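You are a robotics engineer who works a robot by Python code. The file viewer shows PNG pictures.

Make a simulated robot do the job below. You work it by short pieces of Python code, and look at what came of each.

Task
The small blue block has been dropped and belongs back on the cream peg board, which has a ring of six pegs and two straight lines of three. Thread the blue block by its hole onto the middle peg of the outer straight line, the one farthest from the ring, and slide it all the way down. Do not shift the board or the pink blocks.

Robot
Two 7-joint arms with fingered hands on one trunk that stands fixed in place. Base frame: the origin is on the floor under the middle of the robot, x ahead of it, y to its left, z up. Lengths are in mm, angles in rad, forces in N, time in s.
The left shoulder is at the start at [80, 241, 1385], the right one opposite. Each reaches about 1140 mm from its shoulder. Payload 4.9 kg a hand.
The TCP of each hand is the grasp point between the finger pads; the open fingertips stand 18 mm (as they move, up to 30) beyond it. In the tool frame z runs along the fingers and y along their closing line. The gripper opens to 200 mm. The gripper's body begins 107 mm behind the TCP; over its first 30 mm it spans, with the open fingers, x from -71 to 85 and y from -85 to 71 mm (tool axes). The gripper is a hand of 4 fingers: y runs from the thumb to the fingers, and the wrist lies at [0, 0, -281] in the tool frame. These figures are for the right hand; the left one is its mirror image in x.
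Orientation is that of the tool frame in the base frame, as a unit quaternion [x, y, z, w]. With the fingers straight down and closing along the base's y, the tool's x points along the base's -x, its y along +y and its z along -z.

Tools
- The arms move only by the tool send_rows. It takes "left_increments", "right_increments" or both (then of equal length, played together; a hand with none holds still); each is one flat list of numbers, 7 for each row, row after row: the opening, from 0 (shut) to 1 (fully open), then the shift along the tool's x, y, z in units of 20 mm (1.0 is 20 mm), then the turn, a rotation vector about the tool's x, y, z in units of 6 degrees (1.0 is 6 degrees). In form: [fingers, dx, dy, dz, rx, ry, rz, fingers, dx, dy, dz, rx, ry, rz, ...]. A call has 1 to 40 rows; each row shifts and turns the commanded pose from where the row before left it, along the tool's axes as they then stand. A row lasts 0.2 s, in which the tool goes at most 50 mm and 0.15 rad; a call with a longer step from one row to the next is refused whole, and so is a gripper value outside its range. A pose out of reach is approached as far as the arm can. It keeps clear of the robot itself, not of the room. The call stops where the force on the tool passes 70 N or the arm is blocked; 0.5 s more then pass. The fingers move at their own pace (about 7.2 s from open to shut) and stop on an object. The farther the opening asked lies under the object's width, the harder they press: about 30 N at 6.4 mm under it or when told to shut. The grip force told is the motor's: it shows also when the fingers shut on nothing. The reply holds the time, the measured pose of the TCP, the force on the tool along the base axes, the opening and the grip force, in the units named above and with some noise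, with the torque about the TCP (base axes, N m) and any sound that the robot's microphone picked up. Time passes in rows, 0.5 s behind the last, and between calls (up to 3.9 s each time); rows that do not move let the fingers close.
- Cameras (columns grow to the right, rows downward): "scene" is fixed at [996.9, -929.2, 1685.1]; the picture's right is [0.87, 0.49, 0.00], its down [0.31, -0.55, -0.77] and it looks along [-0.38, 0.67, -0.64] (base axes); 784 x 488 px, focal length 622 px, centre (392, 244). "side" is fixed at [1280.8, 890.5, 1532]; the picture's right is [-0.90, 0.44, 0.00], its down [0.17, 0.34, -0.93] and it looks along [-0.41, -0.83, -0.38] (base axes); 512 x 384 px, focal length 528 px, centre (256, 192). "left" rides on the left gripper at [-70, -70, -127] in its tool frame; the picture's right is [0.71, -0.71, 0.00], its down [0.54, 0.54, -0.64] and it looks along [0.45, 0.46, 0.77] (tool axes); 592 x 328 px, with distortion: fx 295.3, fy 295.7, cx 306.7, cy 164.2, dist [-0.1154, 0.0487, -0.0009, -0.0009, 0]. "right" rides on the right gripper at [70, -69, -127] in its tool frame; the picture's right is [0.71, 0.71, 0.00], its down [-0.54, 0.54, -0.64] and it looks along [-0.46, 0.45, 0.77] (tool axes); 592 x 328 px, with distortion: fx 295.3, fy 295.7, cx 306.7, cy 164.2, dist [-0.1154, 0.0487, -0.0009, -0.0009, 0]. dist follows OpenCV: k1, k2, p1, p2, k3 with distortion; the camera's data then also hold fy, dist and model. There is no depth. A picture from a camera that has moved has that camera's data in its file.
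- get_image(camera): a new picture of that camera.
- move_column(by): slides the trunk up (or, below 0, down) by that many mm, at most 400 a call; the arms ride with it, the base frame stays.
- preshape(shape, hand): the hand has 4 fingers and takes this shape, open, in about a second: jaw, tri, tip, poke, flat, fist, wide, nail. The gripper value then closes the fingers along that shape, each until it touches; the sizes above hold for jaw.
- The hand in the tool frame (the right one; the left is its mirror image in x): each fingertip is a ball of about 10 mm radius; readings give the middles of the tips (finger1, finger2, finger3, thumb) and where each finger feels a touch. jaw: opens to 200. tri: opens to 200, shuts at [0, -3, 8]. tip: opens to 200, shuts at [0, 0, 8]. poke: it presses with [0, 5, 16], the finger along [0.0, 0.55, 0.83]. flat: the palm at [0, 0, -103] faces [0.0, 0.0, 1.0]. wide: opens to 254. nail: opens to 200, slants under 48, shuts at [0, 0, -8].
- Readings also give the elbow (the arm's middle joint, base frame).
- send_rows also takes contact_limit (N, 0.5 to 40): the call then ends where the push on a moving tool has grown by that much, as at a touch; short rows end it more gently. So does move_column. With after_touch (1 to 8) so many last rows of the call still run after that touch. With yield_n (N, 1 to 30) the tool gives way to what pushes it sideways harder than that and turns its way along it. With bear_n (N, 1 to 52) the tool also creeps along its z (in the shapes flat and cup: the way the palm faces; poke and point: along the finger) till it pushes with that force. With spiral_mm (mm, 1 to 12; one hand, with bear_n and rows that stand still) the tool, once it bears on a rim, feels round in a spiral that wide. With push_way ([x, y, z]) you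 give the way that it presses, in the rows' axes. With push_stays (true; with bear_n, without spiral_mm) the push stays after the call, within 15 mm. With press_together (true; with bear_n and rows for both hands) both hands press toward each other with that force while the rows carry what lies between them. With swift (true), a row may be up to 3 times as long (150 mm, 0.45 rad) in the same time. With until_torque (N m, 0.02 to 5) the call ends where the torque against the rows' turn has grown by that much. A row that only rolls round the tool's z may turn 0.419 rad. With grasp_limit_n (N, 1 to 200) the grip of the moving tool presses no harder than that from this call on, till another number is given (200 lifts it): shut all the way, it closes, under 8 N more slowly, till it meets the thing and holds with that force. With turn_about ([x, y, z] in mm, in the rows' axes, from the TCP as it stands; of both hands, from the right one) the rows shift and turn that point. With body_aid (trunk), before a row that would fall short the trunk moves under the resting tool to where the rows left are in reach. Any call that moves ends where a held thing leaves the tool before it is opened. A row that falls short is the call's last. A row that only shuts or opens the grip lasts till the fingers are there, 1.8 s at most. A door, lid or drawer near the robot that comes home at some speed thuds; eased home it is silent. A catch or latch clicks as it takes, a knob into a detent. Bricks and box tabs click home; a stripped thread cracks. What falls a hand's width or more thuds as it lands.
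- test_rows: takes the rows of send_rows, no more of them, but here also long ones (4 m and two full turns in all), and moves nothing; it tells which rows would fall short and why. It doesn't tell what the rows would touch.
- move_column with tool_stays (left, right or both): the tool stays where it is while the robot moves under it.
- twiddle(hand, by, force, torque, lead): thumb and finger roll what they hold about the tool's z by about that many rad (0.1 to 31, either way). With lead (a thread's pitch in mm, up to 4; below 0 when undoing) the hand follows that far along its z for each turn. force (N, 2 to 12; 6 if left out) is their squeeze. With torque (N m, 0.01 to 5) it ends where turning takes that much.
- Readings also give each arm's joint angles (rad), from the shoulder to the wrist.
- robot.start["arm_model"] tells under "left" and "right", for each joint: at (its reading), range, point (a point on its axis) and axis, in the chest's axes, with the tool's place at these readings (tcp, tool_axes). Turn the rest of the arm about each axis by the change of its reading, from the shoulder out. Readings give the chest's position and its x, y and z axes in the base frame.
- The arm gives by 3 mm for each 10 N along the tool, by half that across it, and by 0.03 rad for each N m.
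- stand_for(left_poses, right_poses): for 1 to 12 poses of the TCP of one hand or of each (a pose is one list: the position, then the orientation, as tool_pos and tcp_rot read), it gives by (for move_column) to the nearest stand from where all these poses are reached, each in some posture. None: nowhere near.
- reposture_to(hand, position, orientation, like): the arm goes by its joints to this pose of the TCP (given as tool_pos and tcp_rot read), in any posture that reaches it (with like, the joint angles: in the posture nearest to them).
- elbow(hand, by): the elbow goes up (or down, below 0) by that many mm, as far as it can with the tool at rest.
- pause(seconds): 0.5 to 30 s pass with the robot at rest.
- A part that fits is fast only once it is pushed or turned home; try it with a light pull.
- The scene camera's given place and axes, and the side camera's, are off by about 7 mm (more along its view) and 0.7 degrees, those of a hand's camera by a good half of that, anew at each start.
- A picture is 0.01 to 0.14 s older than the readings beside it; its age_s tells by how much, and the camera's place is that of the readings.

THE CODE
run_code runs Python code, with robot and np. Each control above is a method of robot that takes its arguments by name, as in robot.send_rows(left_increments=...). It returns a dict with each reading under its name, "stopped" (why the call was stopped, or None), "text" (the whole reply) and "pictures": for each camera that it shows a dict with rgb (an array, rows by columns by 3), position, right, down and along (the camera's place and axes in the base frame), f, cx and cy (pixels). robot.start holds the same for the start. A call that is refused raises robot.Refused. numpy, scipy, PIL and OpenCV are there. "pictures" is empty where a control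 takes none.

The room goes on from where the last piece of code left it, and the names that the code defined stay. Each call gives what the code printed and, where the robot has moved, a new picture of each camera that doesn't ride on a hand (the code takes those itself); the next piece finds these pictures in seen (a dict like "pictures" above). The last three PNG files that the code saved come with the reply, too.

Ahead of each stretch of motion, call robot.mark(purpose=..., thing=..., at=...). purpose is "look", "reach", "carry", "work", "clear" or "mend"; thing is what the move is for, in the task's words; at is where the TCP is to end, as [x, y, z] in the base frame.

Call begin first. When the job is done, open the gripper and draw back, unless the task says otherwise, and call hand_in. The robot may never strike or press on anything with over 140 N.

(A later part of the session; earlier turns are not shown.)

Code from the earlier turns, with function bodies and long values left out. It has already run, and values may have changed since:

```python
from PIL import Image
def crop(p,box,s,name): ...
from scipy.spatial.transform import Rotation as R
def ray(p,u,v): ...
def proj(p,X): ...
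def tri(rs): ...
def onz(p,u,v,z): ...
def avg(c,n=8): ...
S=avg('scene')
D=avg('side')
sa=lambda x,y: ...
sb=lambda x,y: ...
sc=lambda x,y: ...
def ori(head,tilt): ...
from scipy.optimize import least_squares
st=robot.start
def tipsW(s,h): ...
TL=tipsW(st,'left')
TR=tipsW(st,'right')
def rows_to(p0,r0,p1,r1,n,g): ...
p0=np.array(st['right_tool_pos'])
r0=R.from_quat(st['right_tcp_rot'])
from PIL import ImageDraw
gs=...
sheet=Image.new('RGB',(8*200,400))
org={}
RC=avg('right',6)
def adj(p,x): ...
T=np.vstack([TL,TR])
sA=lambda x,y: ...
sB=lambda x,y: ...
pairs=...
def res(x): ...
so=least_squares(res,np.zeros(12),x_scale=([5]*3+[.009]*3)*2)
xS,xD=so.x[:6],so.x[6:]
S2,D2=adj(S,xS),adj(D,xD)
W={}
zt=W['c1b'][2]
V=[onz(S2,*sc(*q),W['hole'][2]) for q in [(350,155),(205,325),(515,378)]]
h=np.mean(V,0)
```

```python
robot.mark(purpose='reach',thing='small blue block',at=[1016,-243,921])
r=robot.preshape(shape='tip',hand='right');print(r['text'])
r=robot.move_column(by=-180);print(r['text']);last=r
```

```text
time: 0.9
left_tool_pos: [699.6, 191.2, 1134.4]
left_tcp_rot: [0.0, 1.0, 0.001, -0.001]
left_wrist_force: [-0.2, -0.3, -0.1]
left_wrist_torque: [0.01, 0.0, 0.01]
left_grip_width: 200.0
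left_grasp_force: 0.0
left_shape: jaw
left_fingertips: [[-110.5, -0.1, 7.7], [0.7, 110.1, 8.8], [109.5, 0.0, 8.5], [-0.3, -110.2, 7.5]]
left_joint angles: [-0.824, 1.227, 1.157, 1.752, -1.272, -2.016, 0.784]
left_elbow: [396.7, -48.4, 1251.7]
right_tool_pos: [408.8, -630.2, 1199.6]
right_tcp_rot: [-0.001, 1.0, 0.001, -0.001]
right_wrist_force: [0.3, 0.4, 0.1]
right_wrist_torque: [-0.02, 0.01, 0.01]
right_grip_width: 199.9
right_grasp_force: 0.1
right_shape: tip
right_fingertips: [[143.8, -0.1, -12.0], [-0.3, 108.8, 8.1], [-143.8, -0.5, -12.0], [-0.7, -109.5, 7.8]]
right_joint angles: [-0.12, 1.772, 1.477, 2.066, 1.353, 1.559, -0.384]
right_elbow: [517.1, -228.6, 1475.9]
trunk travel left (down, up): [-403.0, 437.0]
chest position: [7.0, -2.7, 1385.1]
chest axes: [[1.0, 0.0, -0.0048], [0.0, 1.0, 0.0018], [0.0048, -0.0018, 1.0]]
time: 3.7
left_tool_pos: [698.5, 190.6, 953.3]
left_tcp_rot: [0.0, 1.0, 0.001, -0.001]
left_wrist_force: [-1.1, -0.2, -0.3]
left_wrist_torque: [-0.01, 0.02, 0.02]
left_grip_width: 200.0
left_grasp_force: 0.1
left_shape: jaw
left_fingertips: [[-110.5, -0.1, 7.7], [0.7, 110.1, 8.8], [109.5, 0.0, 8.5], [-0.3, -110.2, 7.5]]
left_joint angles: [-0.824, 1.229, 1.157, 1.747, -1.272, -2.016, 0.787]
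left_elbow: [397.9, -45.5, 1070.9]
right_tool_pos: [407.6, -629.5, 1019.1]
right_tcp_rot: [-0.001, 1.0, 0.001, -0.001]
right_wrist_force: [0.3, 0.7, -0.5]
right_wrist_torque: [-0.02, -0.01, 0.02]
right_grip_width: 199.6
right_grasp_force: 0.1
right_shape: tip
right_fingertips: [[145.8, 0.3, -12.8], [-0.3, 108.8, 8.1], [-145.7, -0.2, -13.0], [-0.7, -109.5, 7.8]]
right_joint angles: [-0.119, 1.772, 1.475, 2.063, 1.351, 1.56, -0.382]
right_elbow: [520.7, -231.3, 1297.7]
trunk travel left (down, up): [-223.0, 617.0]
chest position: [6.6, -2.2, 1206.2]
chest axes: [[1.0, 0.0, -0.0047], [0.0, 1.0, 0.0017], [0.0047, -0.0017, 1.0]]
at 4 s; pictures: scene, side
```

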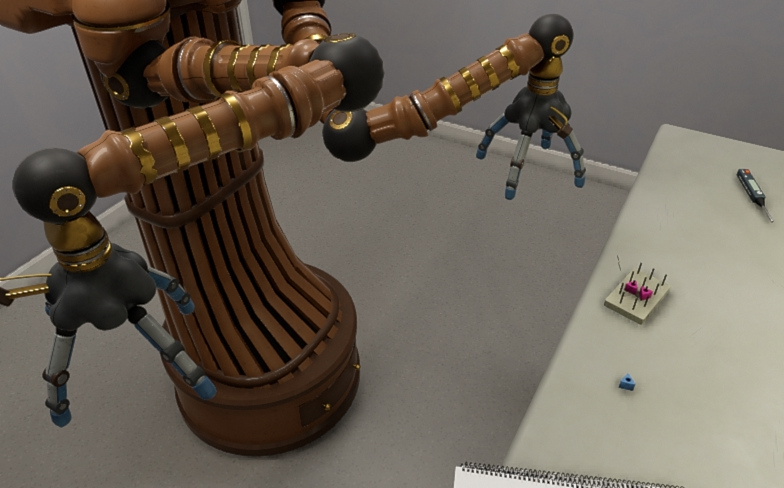

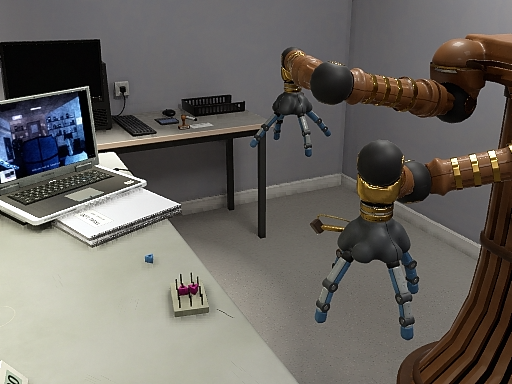

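```python
def snap(c='right',n=8):
    rs=[robot.get_image(camera=c) for _ in range(n)]
    ps=[r['pictures'][c] for r in rs]
    p=dict(ps[-1]);p['rgb']=np.mean([q['rgb'].astype(float) for q in ps],0).round().astype(np.uint8)
    for k in ['position','right','down','along']: p[k]=np.mean([q[k] for q in ps],0)
    p['sd']=np.std([q['position'] for q in ps],0)
    if 'right_tool_pos' in rs[0]:
        p['tp']=np.mean([r['right_tool_pos'] for r in rs],0);p['tr']=R.from_quat([r['right_tcp_rot'] for r in rs]).mean()
        p['tips']=np.mean([r['right_fingertips'] for r in rs],0)
    return p
H0=snap();print({k:v for k,v in H0.items() if k!='rgb'})
def path_rows(ps,rs,gs):
    out=[]
    for i in range(1,len(ps)):
        r=rs[i-1]
        out+=[gs if np.isscalar(gs) else gs[i-1]]+list(r.inv().apply(ps[i]-ps[i-1])/20)+list(np.degrees((r.inv()*rs[i]).as_rotvec())/6)
    return [float(x) for x in out]
def smooth(p0,r0,p1,r1,n,g,ctrl=()):
    from math import comb
    t=np.linspace(0,1,n+1);s=(1-np.cos(np.pi*t))/2
    C=[np.array(p0,float)]+[np.array(c,float) for c in ctrl]+[np.array(p1,float)];m=len(C)-1
    ps=[sum(comb(m,k)*(1-u)**(m-k)*u**k*C[k] for k in range(m+1)) for u in s]
    rv=(r0.inv()*r1).as_rotvec();rs=[r0*R.from_rotvec(rv*u) for u in s]
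    return path_rows(ps,rs,g)
def show(r):
    print('stopped',r['stopped']);print('\n'.join(l for l in r['text'].split('\n') if not l.startswith('left')))
p0=H0.get('tp',np.array(last['right_tool_pos']));r0=H0.get('tr',R.from_quat(last['right_tcp_rot']))
rows=smooth(p0,r0,[1005,-246,995],ori(16,20),28,0.21,ctrl=[[800,-270,1060]])
t=robot.test_rows(right_increments=rows);print(t['text'])
if t['text'].startswith('every'):
    last=robot.send_rows(right_increments=rows);show(last)
    H1=snap();print(H1.get('tp'),H1.get('tips'))
    crop(H0,(0,0,592,328),2,'a.png');crop(H1,(0,0,592,328),2,'b.png')
```

```text
{'position': array([ 337.9, -699.1, 1144.4]), 'right': array([-0.71,  0.71,  0.  ]), 'down': array([0.54, 0.54, 0.64]), 'along': array([ 0.45,  0.46, -0.77]), 'f': 295.3, 'cx': 306.7, 'cy': 164.2, 'fy': 295.7, 'dist': array([-0.12,  0.05, -0.  , -0.  ,  0.  ]), 'model': 'radial', 'age_s': 0.034, 'sd': array([0., 0., 0.])}
every row is in reach
right fingertips at the last pose, as now bent (base frame): [[869.0, -285.0, 958.0], [978.0, -141.0, 988.0], [1133.0, -210.0, 1058.0], [1038.0, -352.0, 988.0]]
stopped None
time: 10.3
right_tool_pos: [1006.4, -244.9, 995.0]
right_tcp_rot: [-0.136, 0.975, 0.025, 0.172]
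right_wrist_force: [-0.2, -0.6, 0.4]
right_wrist_torque: [-0.04, 0.01, 0.01]
right_grip_width: 41.6
right_grasp_force: 0.0
right_shape: tip
right_fingertips: [[144.1, -0.2, -12.5], [-0.3, 30.7, 7.6], [-143.9, -0.1, -12.9], [0.5, -30.3, 7.3]]
right_joint angles: [-0.326, 1.663, 1.611, 0.756, 1.712, 1.344, 0.84]
right_elbow: [514.5, -135.6, 1241.3]
right joints allow a turn about the tool's z of: [2.094, -3.84]
trunk travel left (down, up): [-223.0, 617.0]
chest position: [7.7, -0.3, 1204.8]
chest axes: [[1.0, 0.0, -0.0058], [0.0, 1.0, 0.0005], [0.0058, -0.0005, 1.0]]
None None
at 10 s; pictures: scene, side, a.png, b.png
```

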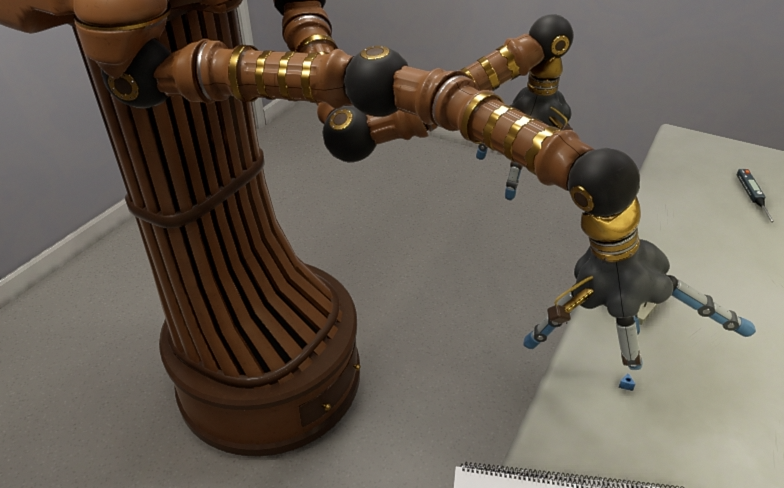

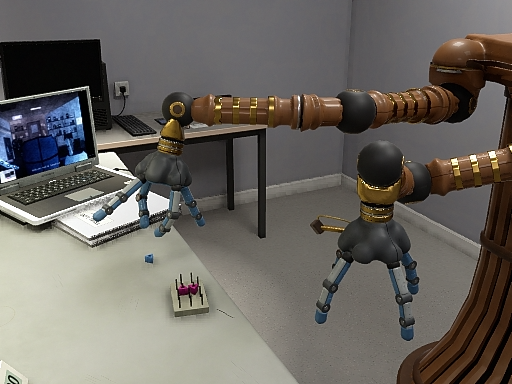

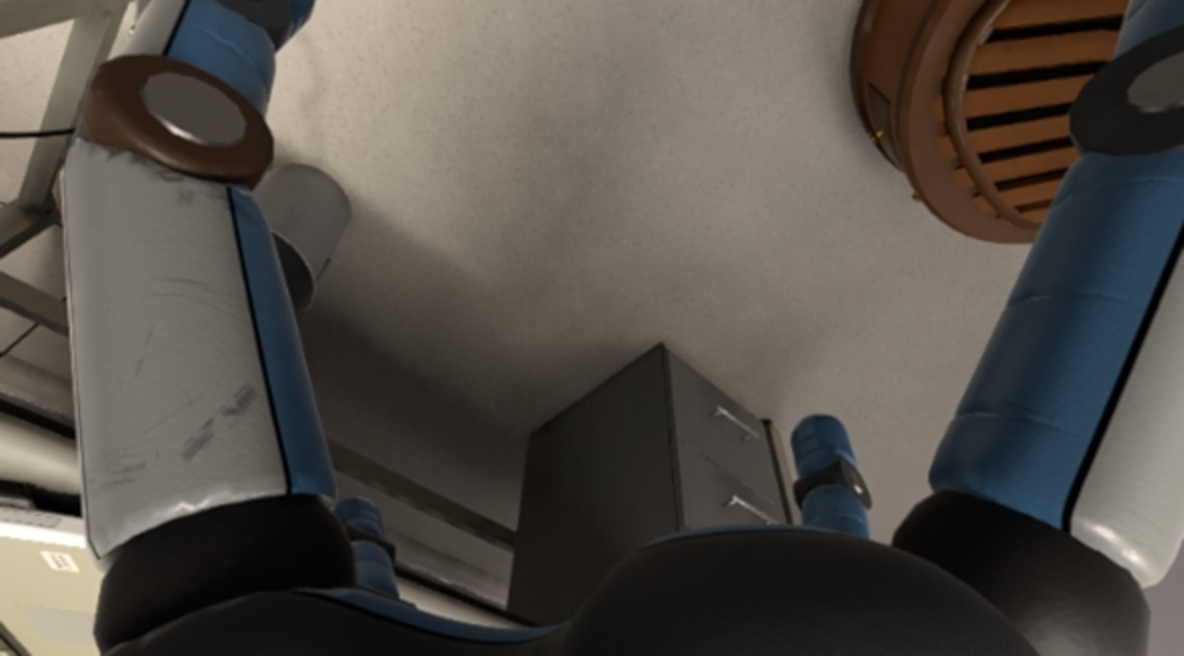

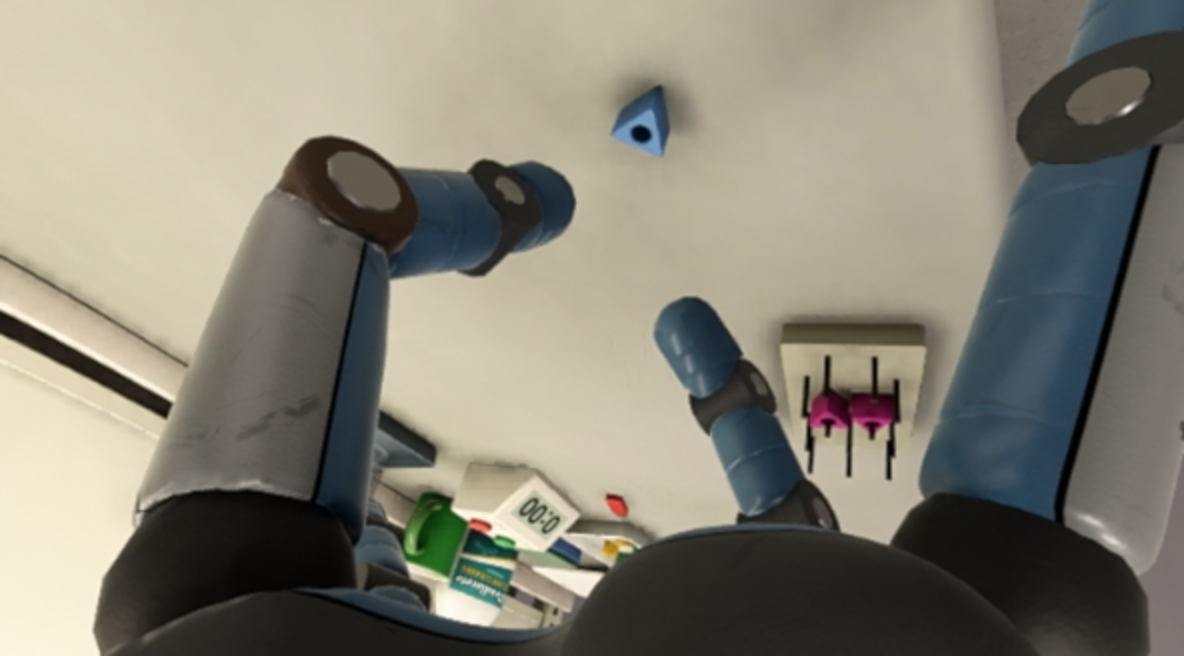

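```python
L1=last
S1=snap('scene');D1=snap('side')
def cropm(p,box,s,name=None,pts=(),circ=(),lines=()):
    im=Image.fromarray(p['rgb']).crop(box); im=im.resize((im.width*s,im.height*s),Image.BICUBIC)
    d=ImageDraw.Draw(im)
    f=lambda u:((u[0]+.5-box[0])*s,(u[1]+.5-box[1])*s)
    for X in pts:
        x,y=f(proj(p,X)[0]);d.line((x-6,y,x+6,y),fill='red');d.line((x,y-6,x,y+6),fill='red')
    for X,rad in circ:
        v=X-p['position'];dd=np.linalg.norm(v);v=v/dd;a=np.cross(v,[0,0,1]);a/=np.linalg.norm(a);b=np.cross(v,a)
        th=np.linspace(0,2*np.pi,60);Q=X+rad/np.sqrt(1-(rad/dd)**2)*(np.outer(np.cos(th),a)+np.outer(np.sin(th),b))
        d.line([f(u) for u in proj(p,Q)],fill='red')
    for Q in lines: d.line([f(u) for u in proj(p,np.array(Q))],fill='red')
    if name: im.save(name)
    return im
T1=tipsW(L1,'right')
cropm(H1,(295,35,345,85),18,'a.png')
cropm(H1,(220,65,400,220),6,'b.png',circ=[(T1[1],10),(T1[3],10)])
cropm(H1,(380,150,475,250),10,'c.png',pts=[W[k] for k in ['rt1','rt2','rt3','c3']]+[W[k]+[0,0,26] for k in ['mid','p1','p3']])
print(proj(H1,W['hole']),H1['position'])
print(np.array(L1['right_tool_pos'])+R.from_quat(L1['right_tcp_rot']).apply([70,-69,-127]), L1['right_tcp_rot'])
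```

```text
[[315.08  71.9 ]] [ 920.5 -342.1 1090.6]
[ 920.28 -341.37 1090.22] [-0.136, 0.975, 0.025, 0.172]
at 10 s; pictures: a.png, b.png, c.png
```

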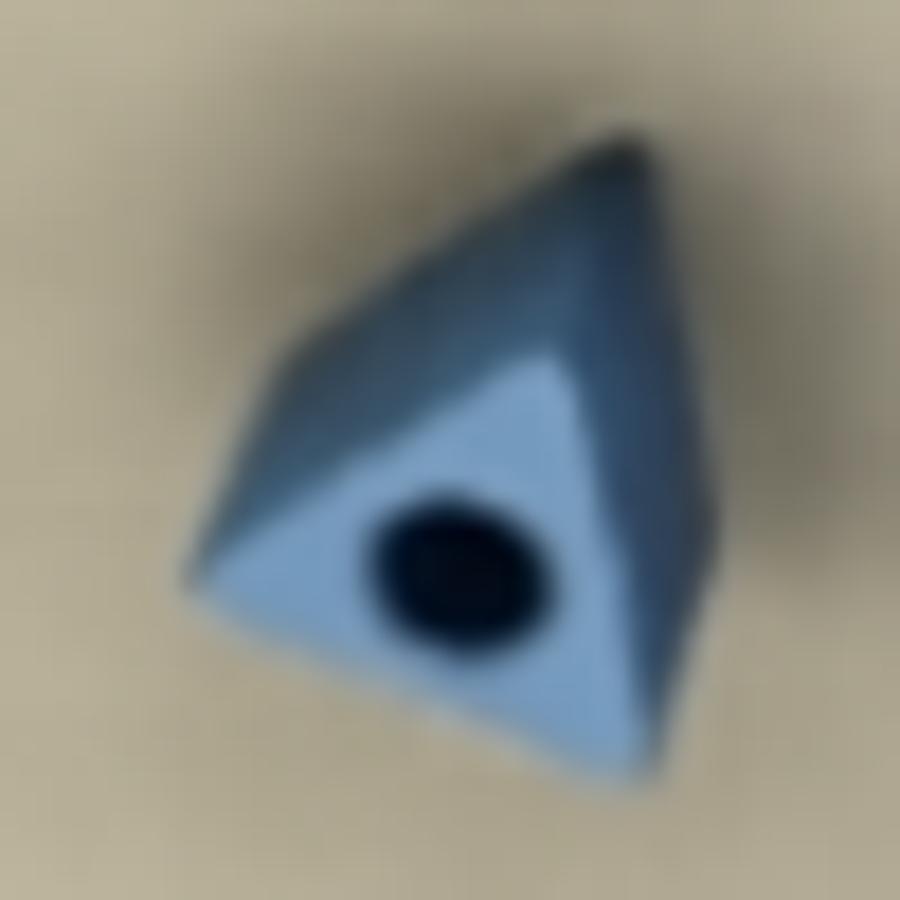

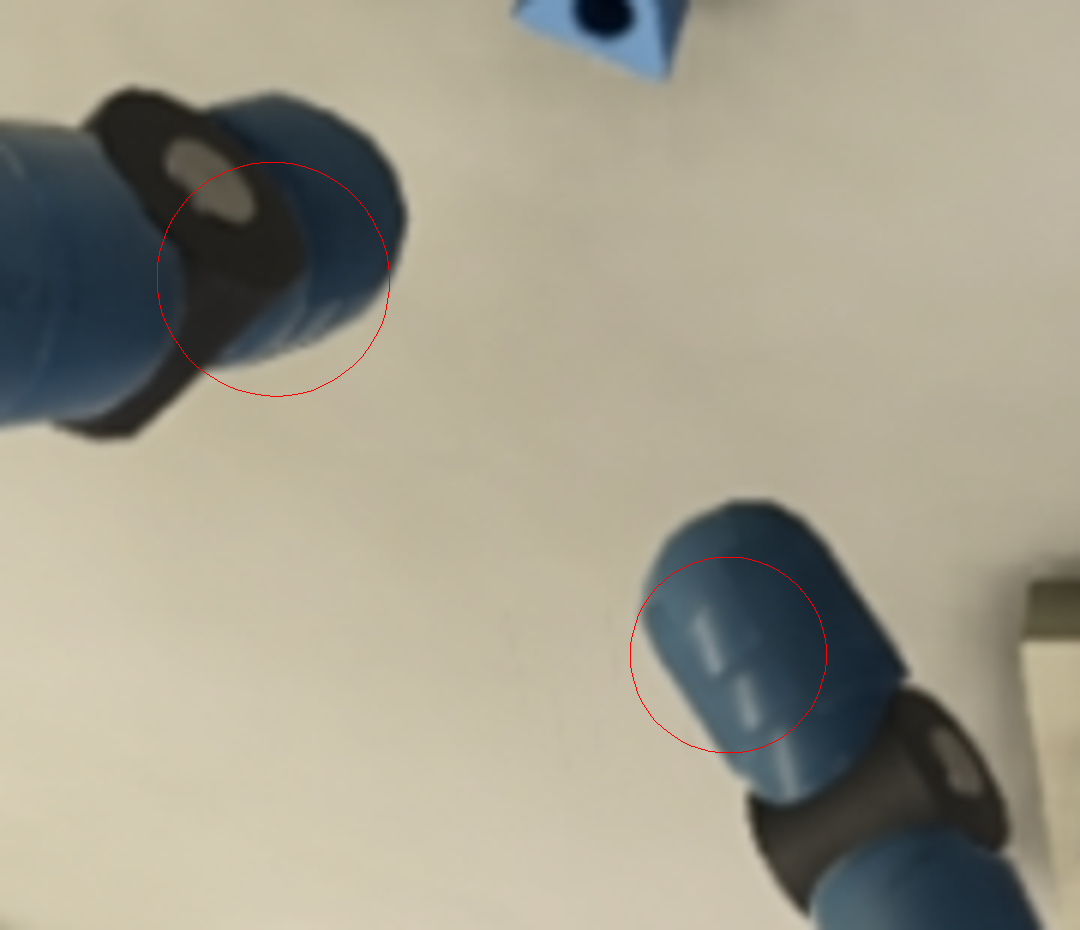

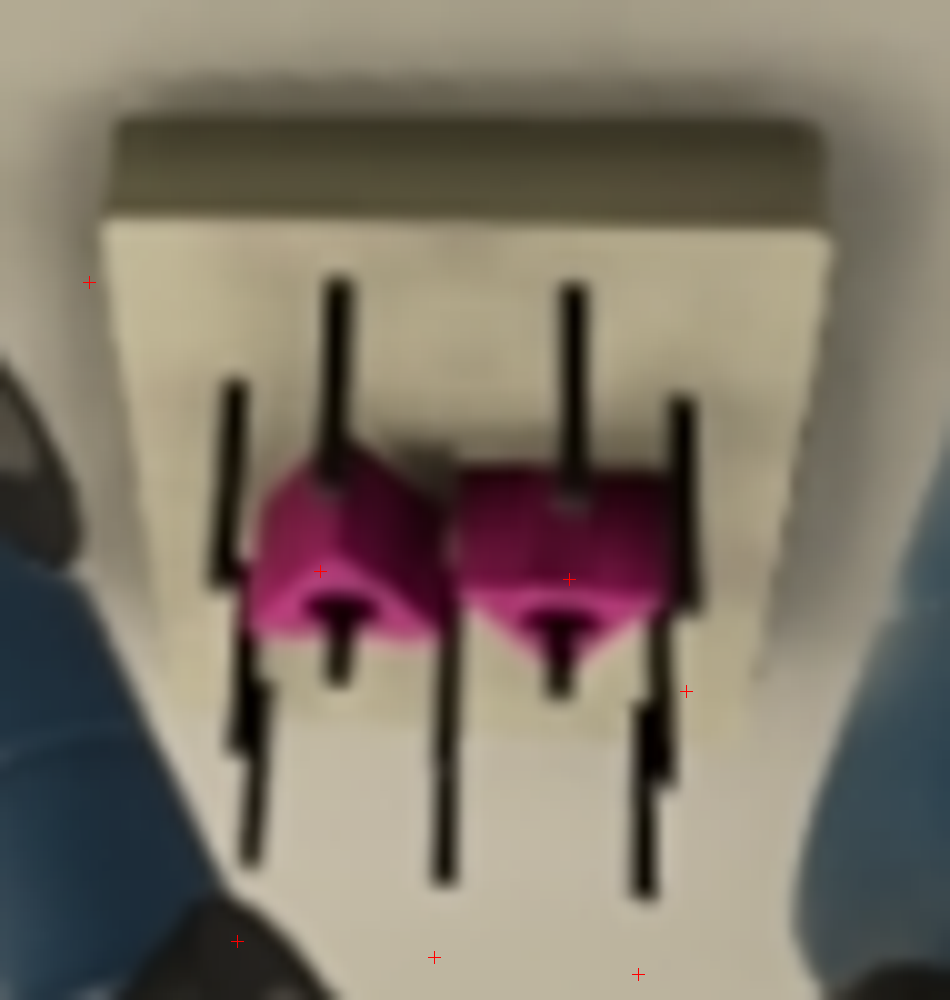

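```python
def px(box,s): return lambda x,y:np.array([box[0]+x/s-.5,box[1]+y/s-.5])
def adjh(p,x,e=np.zeros(6)):
    M=np.stack([p['right'],p['down'],p['along']],1);U,_,Vt=np.linalg.svd(M);M=U@Vt
    q=dict(p);q['position']=np.array(p['position'])+M@x[:3]+e[:3];M2=R.from_rotvec(e[3:]).as_matrix()@M@R.from_rotvec(x[3:]).as_matrix()
    q['right'],q['down'],q['along']=M2.T;return q
# hand camera in the tool frame (nominal)
def intool(p,L):
    r=R.from_quat(L['right_tcp_rot']).inv();return [r.apply(p['position']-np.array(L['right_tool_pos']))]+[r.apply(p[k]) for k in ['right','down','along']]
print(intool(H1,L1),intool(RC,st),sep='\n')
m=np.mean([intool(H1,L1),intool(RC,st)],0)
HT=dict(H1);HT['position'],HT['right'],HT['down'],HT['along']=m
views={'RC':RC,'H1':H1}
obs=[] # view, name, uv, sigma
for n,(u,v) in pairs.items(): obs+=[('S',n,np.array(u),.4),('D',n,np.array(v),.4)]
f=px((595,250),10)
for n,q in dict(midT=(586,188),p1T=(461,130),p3T=(713,247),c4=(104,497),c4b=(88,545),c3b=(462,750),i1T=(382,215),i2T=(508,275),i3T=(636,340),i3=(597,446),rt1B=(256,532),rt2B=(380,597),rt3B=(248,437),rt4B=(497,566)).items(): obs.append(('S',n,f(*q),.4))
f=px((160,262),14)
for n,q in dict(rt4=(227,242),i1T=(557,343),c2=(686,632),c2b=(684,706)).items(): obs.append(('D',n,f(*q),.4))
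f=px((380,150),10)
for n,q in dict(c3=(103,220),c3b=(120,118),c4=(833,233),c4b=(820,120),rt2=(331,490),rt2B=(340,283),rt1=(571,505),rt1B=(573,292),rt3=(692,607),rt3B=(682,403),rt4=(222,583),rt4B=(235,385),p3T=(250,862),midT=(444,881),p1T=(644,895),i1T=(665,785),i3T=(238,750)).items(): obs.append(('H1',n,f(*q),.4))
f=px((295,35),18)
for n,q in dict(v1=(548,345),v2=(180,588),v0=(654,795),hole=(461,576),v1b=(637,118),v2b=(280,355),v0b=(722,545)).items(): obs.append(('H1',n,f(*q),.2 if n=='hole' else .5))
f=px((610,365),20)
for n,q in dict(v0=(350,155),v1=(205,325),v2=(515,378),v1b=(168,455),v2b=(465,520)).items(): obs.append(('S',n,f(*q),.5))
f=px((230,255),12)
for n,q in dict(hole=(282,320),v1b=(282,235),c4=(725,487),c4b=(735,435)).items(): obs.append(('RC',n,f(*q),.6))
f=px((220,65),6)
tobs=[(np.array([0,-30.7,7.6]),f(285,215),1.2),(np.array([0,30.7,7.6]),f(748,603),1.2),(np.array([-109.4,0,7.8]),np.array([414,443])/2-.5,1.),(np.array([0,109.4,7.8]),np.array([821,443])/2-.5,1.),(np.array([-145.7,0,-13]),np.array([358,521])/2-.5,1.2)]
fobs=[(k,T[i],np.array(g)/s-.5+[0,.5],.7) for k,s in [('S',2),('D',3)] for i,g in enumerate(gs[k]) if g]
xyn=['mid','p1','p3','i1','i2','i3','rt1','rt2','rt3','rt4','c1','c2','c3','c4']
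def world(w):
    zt,hb,hp,bx,by,yaw,Rb,hh=w[:8];o={}
    for i,n in enumerate(xyn):
        x,y=w[8+2*i:10+2*i]
        if n[0]=='c': o[n]=[x,y,zt+hb];o[n+'b']=[x,y,zt]
        elif n[0]=='r': o[n]=[x,y,zt+hb+hp];o[n+'B']=[x,y,zt+hb]
        else: o[n]=[x,y,zt+hb];o[n+'T']=[x,y,zt+hb+hp]
    o['hole']=[bx,by,zt+hh]
    for k in range(3):
        a=np.radians(yaw+120*k);o[f'v{k}']=[bx+Rb*np.cos(a),by+Rb*np.sin(a),zt+hh];o[f'v{k}b']=o[f'v{k}'][:2]+[zt]
    return {k:np.array(v) for k,v in o.items()}
extra=[]
def bundle():
    global xS,xD,xH,w,Wd,C,cov
    vn=list(views)
    def cams(x):
        C={'S':adj(S,x[:6]),'D':adj(D,x[6:12]),'T':adjh(HT,x[12:18])}
        for i,n in enumerate(vn): C[n]=adjh(views[n],x[12:18],x[54+6*i:60+6*i])
        return C
    def res(x):
        C=cams(x);Wd=world(x[18:54]);o=[]
        for v,n,u,s in obs:o+=list((proj(C[v],Wd[n])[0]-u)/s)
        for X,u,s in tobs:o+=list((proj(C['T'],X)[0]-u)/s)
        for v,X,u,s in fobs:o+=list((proj(C[v],X)[0]-u)/s)
        o+=list(x[:18]/np.array(([5]*3+[.009]*3)*2+[3]*3+[.007]*3))+list(x[54:]/np.array(([.5]*3+[.0015]*3)*len(vn)))
        for e in extra:o+=[e(x[18:54])]
        return np.array(o)
    x0=np.r_[np.zeros(18),[901,13,26,1020,-246,106,13,15],[1000,-30]*14,np.zeros(6*len(vn))]
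    so=least_squares(res,x0,x_scale='jac');x=so.x
    xS,xD,xH,w=x[:6],x[6:12],x[12:18],x[18:54];Wd=world(w);C=cams(x)
    cov=np.linalg.inv(so.jac.T@so.jac);sd=np.sqrt(np.diag(cov))
    print('cost',so.cost,len(so.fun)-len(x));print('hand',xH[:3],np.degrees(xH[3:]),'sd',sd[12:15],np.degrees(sd[15:18]))
    print('zt,hb,hp,bx,by,yaw,R,h',w[:8],'sd',sd[18:26]);print({n:w[8+2*i:10+2*i] for i,n in enumerate(xyn[:6])},sd[26:28])
    print('tip res',[proj(C['T'],X)[0]-u for X,u,s in tobs]);print('view',x[54:].reshape(-1,6)[:,:3])
    print('big',[(v,n,proj(C[v],Wd[n])[0]-u) for v,n,u,s in obs if np.abs(proj(C[v],Wd[n])[0]-u).max()>2.2*s])
bundle()
cropm(adj(S1,xS),(510,290,770,400),6,'a.png',circ=[(t,10) for t in T1])
cropm(adj(D1,xD),(85,170,215,270),10,'b.png',circ=[(t,10) for t in T1])
```

```text
[array([  69.86,  -69.76, -127.36]), array([ 0.71,  0.71, -0.  ]), array([-0.54,  0.54, -0.64]), array([-0.45,  0.46,  0.77])]
[array([  70.89,  -69.31, -126.  ]), array([0.71, 0.71, 0.  ]), array([-0.54,  0.54, -0.64]), array([-0.46,  0.45,  0.77])]
cost 602.2042388968387 146
hand [-3.68  3.97 -4.21] [-0.54  0.37 -0.71] sd [0.6  0.56 0.85] [0.13 0.13 0.14]
zt,hb,hp,bx,by,yaw,R,h [ 903.51   13.2    24.62 1020.62 -246.05  102.81   12.24   16.15] sd [0.86 0.33 0.24 0.7  0.78 0.71 0.16 0.35]
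{'mid': array([1001.11,   -2.42]), 'p1': array([978.74,   2.19]), 'p3': array([1023.45,   -7.51]), 'i1': array([971.68, -27.25]), 'i2': array([994.05, -31.12]), 'i3': array([1016.68,  -37.74])} [0.71 1.14]
tip res [array([3.39, 2.09]), array([0.02, 0.23]), array([-0.35, -1.89]), array([-0.75,  0.07]), array([-4.13,  0.35])]
view [[-1.1   0.17  0.05]
 [ 0.95  0.02  0.32]]
big [('S', 'c4', array([0.15, 0.95])), ('S', 'c4b', array([0.07, 1.47])), ('H1', 'c4', array([-1.15, -0.7 ])), ('RC', 'hole', array([-7.93,  2.06])), ('RC', 'v1b', array([-7.47,  1.93])), ('RC', 'c4', array([10.36, -3.13])), ('RC', 'c4b', array([ 9.59, -2.9 ]))]
at 10 s; pictures: a.png, b.png
```

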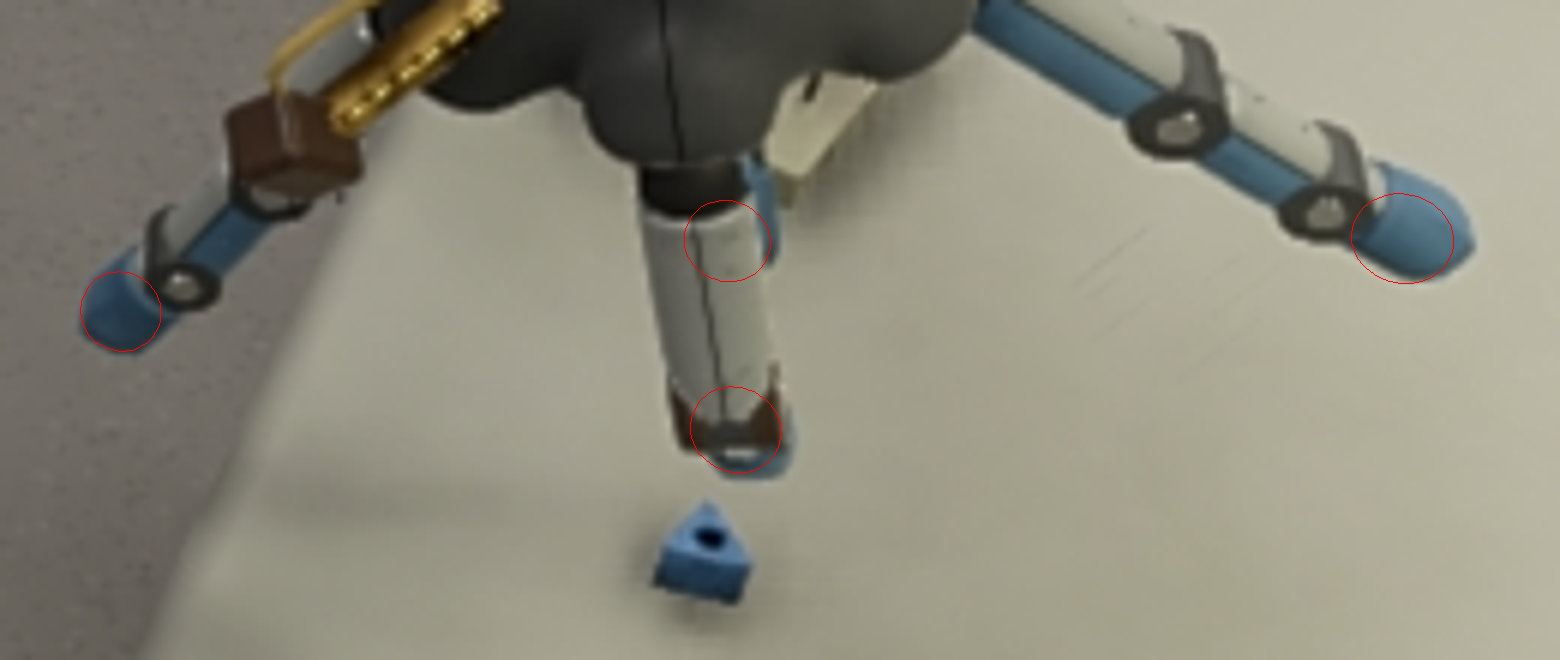

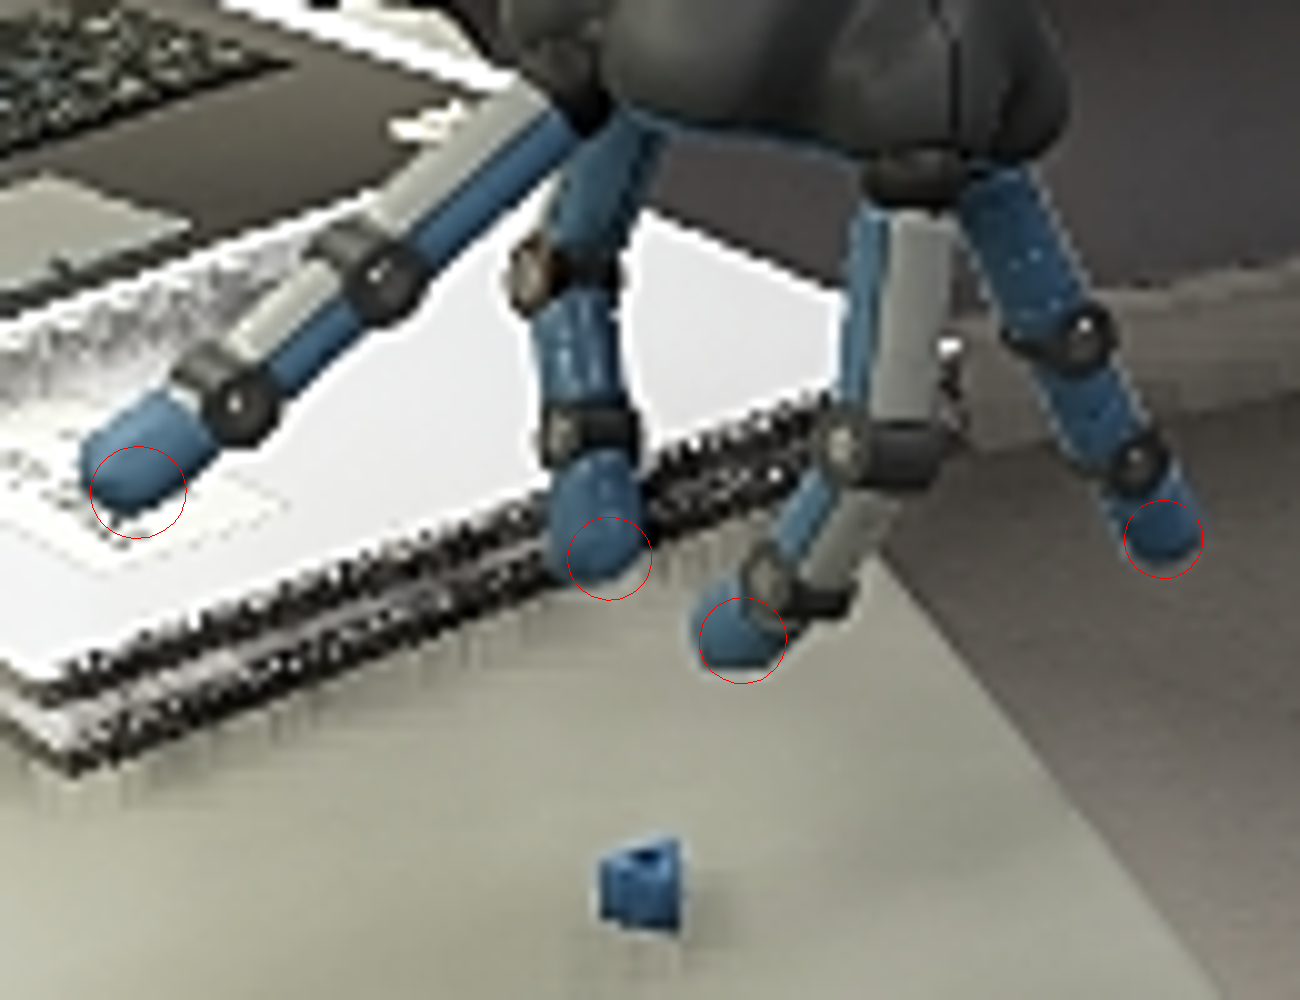

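```python
obs=[(v,{'c4':'c3','c4b':'c3b'}.get(n,n) if v=='RC' else n,u,1.2 if v=='RC' else s) for v,n,u,s in obs]
fobs=[(a,b,c,2.0) for a,b,c,d in fobs]
f=px((85,170),10)
fobs+=[('D',T1[i],f(*q),.5) for i,q in [(2,(130,466)),(3,(598,537)),(1,(736,625)),(0,(1163,523))]]
f=px((510,290),6)
fobs+=[('S',T1[i],f(*q),.7) for i,q in [(0,(121,311)),(2,(1418,232)),(3,(748,433))]]
bundle()
def prism(Wd): return [[Wd[k] for k in ['v0','v1','v2','v0']],[Wd[k] for k in ['v0','v0b','v1b','v2b','v2']],[Wd['v1'],Wd['v1b']]]
cropm(C['H1'],(295,35,345,85),18,'a.png',pts=[Wd['hole']],lines=prism(Wd))
cropm(C['H1'],(220,65,400,220),6,'b.png',circ=[(T1[1],10),(T1[3],10)])
print([onz(C['H1'],u,v,w[0]) for u,v in [(496,2),(502,50),(506,95)]],onz(C['D'],*px((85,170),10)(1000,730),w[0]))
cropm(C['H1'],(460,0,540,120),8,'c.png',lines=[[[907,y,w[0]] for y in np.linspace(-330,-150,20)]])
```

```text
cost 40.176163864105234 160
hand [-1.36  4.03 -4.94] [-0.54 -0.19 -0.1 ] sd [0.65 0.62 0.78] [0.15 0.15 0.14]
zt,hb,hp,bx,by,yaw,R,h [ 899.57   13.56   25.4  1018.74 -244.77  103.18   12.35   16.72] sd [0.63 0.34 0.24 0.45 0.58 0.72 0.16 0.36]
{'mid': array([1000.08,    1.31]), 'p1': array([977.6 ,   6.13]), 'p3': array([1022.51,   -3.99]), 'i1': array([970.47, -23.29]), 'i2': array([992.81, -28.08]), 'i3': array([1015.67,  -34.29])} [0.65 1.07]
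tip res [array([1.5 , 2.73]), array([-0.87, -0.26]), array([ 0.69, -1.26]), array([-0.31, -1.08]), array([-2.32,  0.96])]
view [[ 0.05 -0.02  0.05]
 [-0.32 -0.25  0.02]]
big []
[array([ 902.03, -239.64,  899.57]), array([ 901.27, -205.05,  899.57]), array([ 901.21, -164.38,  899.57])] [ 911.65 -299.94  899.57]
at 10 s; pictures: a.png, b.png, c.png
```

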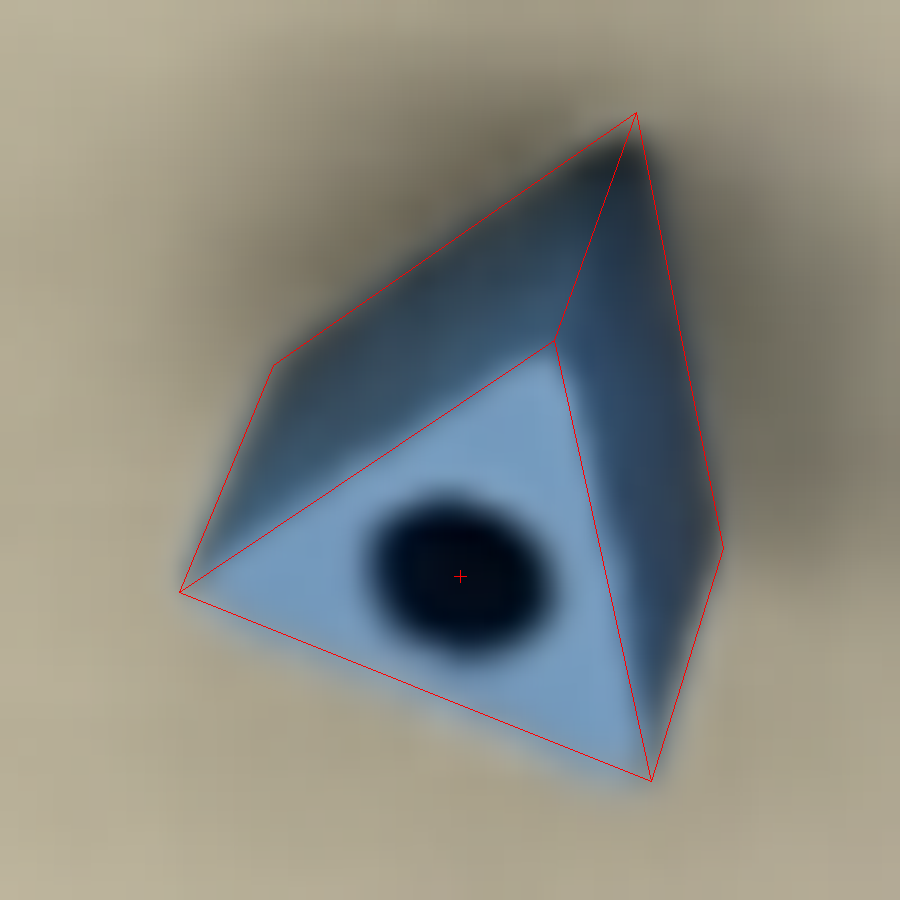

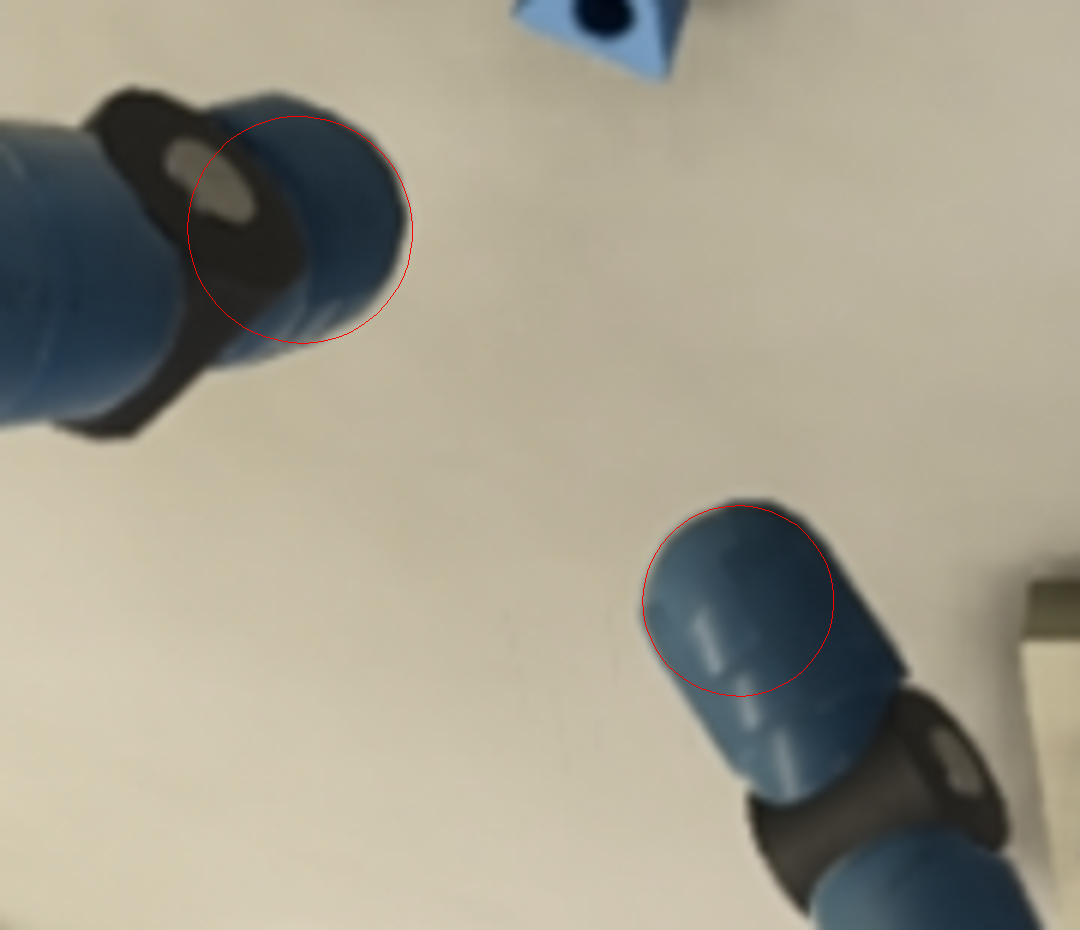

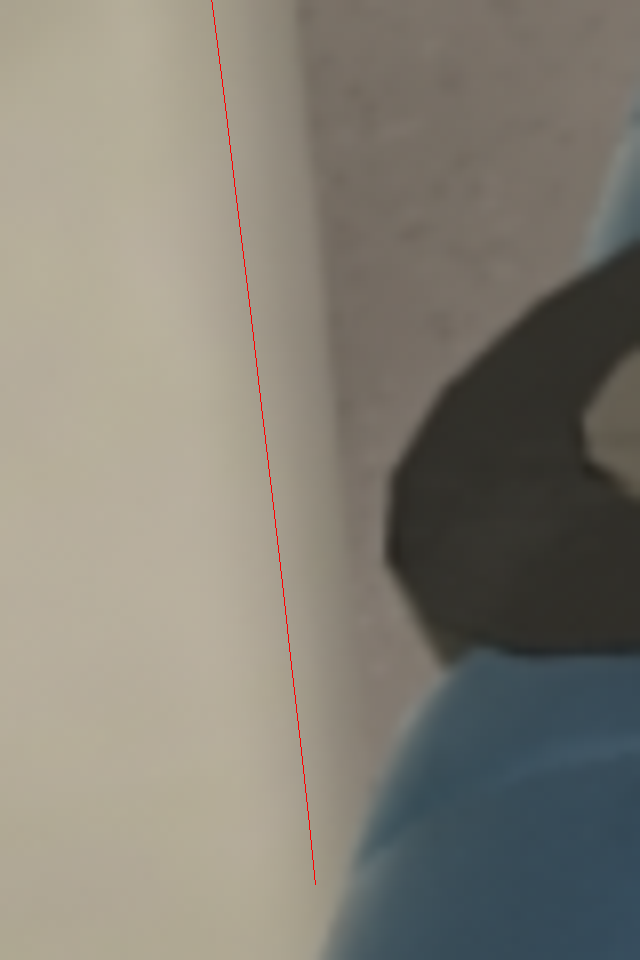

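```python
def toolpose(c):
    Mw=np.stack([c['right'],c['down'],c['along']],1);t=C['T'];Mt=np.stack([t['right'],t['down'],t['along']],1)
    r=R.from_matrix(Mw@Mt.T);return c['position']-r.apply(t['position']),r
p0,r0=toolpose(C['H1']);print(p0,np.degrees((r0*ori(16,20).inv()).as_rotvec()))
TILT=19
def grasp_pose(zc=912.3):
    rg=ori(w[5]-90,TILT);c=np.array([w[3],w[4],zc])+rg.apply([0,w[6]/4,0])
    return c-rg.apply([0,0,7.7]),rg
pg,rg=grasp_pose();print(pg)
for z in [930,975]:
    print(robot.test_rows(right_increments=rows_to(p0,r0,[998,4,z],ori(27,TILT),8,.2))['text'][:300])
rows=smooth(p0,r0,pg+[0,0,16],rg,7,0.17)
print(robot.test_rows(right_increments=rows)['text'])
robot.mark(purpose='reach',thing='small blue block',at=[float(v) for v in pg])
last=L2=robot.send_rows(right_increments=rows);show(last)
H2=snap();S2p=snap('scene');D2p=snap('side');T2=tipsW(L2,'right')
c2=adjh(H2,xH)
cropm(c2,(0,0,592,328),2,'a.png')
cropm(c2,(260,80,380,190),9,'b.png',pts=[Wd['hole']],lines=prism(Wd),circ=[(T2[1],10),(T2[3],10)])
cropm(adj(D2p,xD),(110,210,220,280),10,'c.png',circ=[(t,10) for t in T2],lines=prism(Wd))
```

```text
[1005.93 -245.16  995.58] [0.07 0.12 0.05]
[1015.59 -242.34  919.58]
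every row is in reach
right fingertips at the last pose, as now bent (base frame): [[874.0, -61.0, 893.0], [988.0, 30.0, 921.0], [1117.0, 62.0, 988.0], [1015.0, -24.0, 922.0]]
every row is in reach
right fingertips at the last pose, as now bent (base frame): [[874.0, -61.0, 938.0], [987.0, 30.0, 966.0], [1116.0, 62.0, 1033.0], [1015.0, -24.0, 967.0]]
every row is in reach
right fingertips at the last pose, as now bent (base frame): [[879.0, -276.0, 899.0], [1011.0, -214.0, 928.0], [1144.0, -214.0, 994.0], [1025.0, -274.0, 928.0]]
stopped None
time: 12.3
right_tool_pos: [1014.8, -244.5, 935.3]
right_tcp_rot: [-0.113, 0.98, 0.019, 0.164]
right_wrist_force: [-0.5, -0.6, 0.2]
right_wrist_torque: [0.02, 0.04, -0.01]
right_grip_width: 33.3
right_grasp_force: 0.1
right_shape: tip
right_fingertips: [[144.2, 0.5, -10.7], [0.1, 26.2, 7.7], [-143.9, -0.3, -11.2], [-0.3, -25.8, 8.0]]
right_joint angles: [-0.295, 1.592, 1.625, 0.674, 1.714, 1.278, 0.932]
right_elbow: [519.4, -150.9, 1212.2]
right joints allow a turn about the tool's z of: [1.92, -4.014]
trunk travel left (down, up): [-223.0, 617.0]
chest position: [7.7, -0.4, 1204.8]
chest axes: [[1.0, 0.0, -0.0058], [0.0, 1.0, 0.0006], [0.0058, -0.0006, 1.0]]
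at 12 s; pictures: scene, side, a.png, b.png, c.png
```

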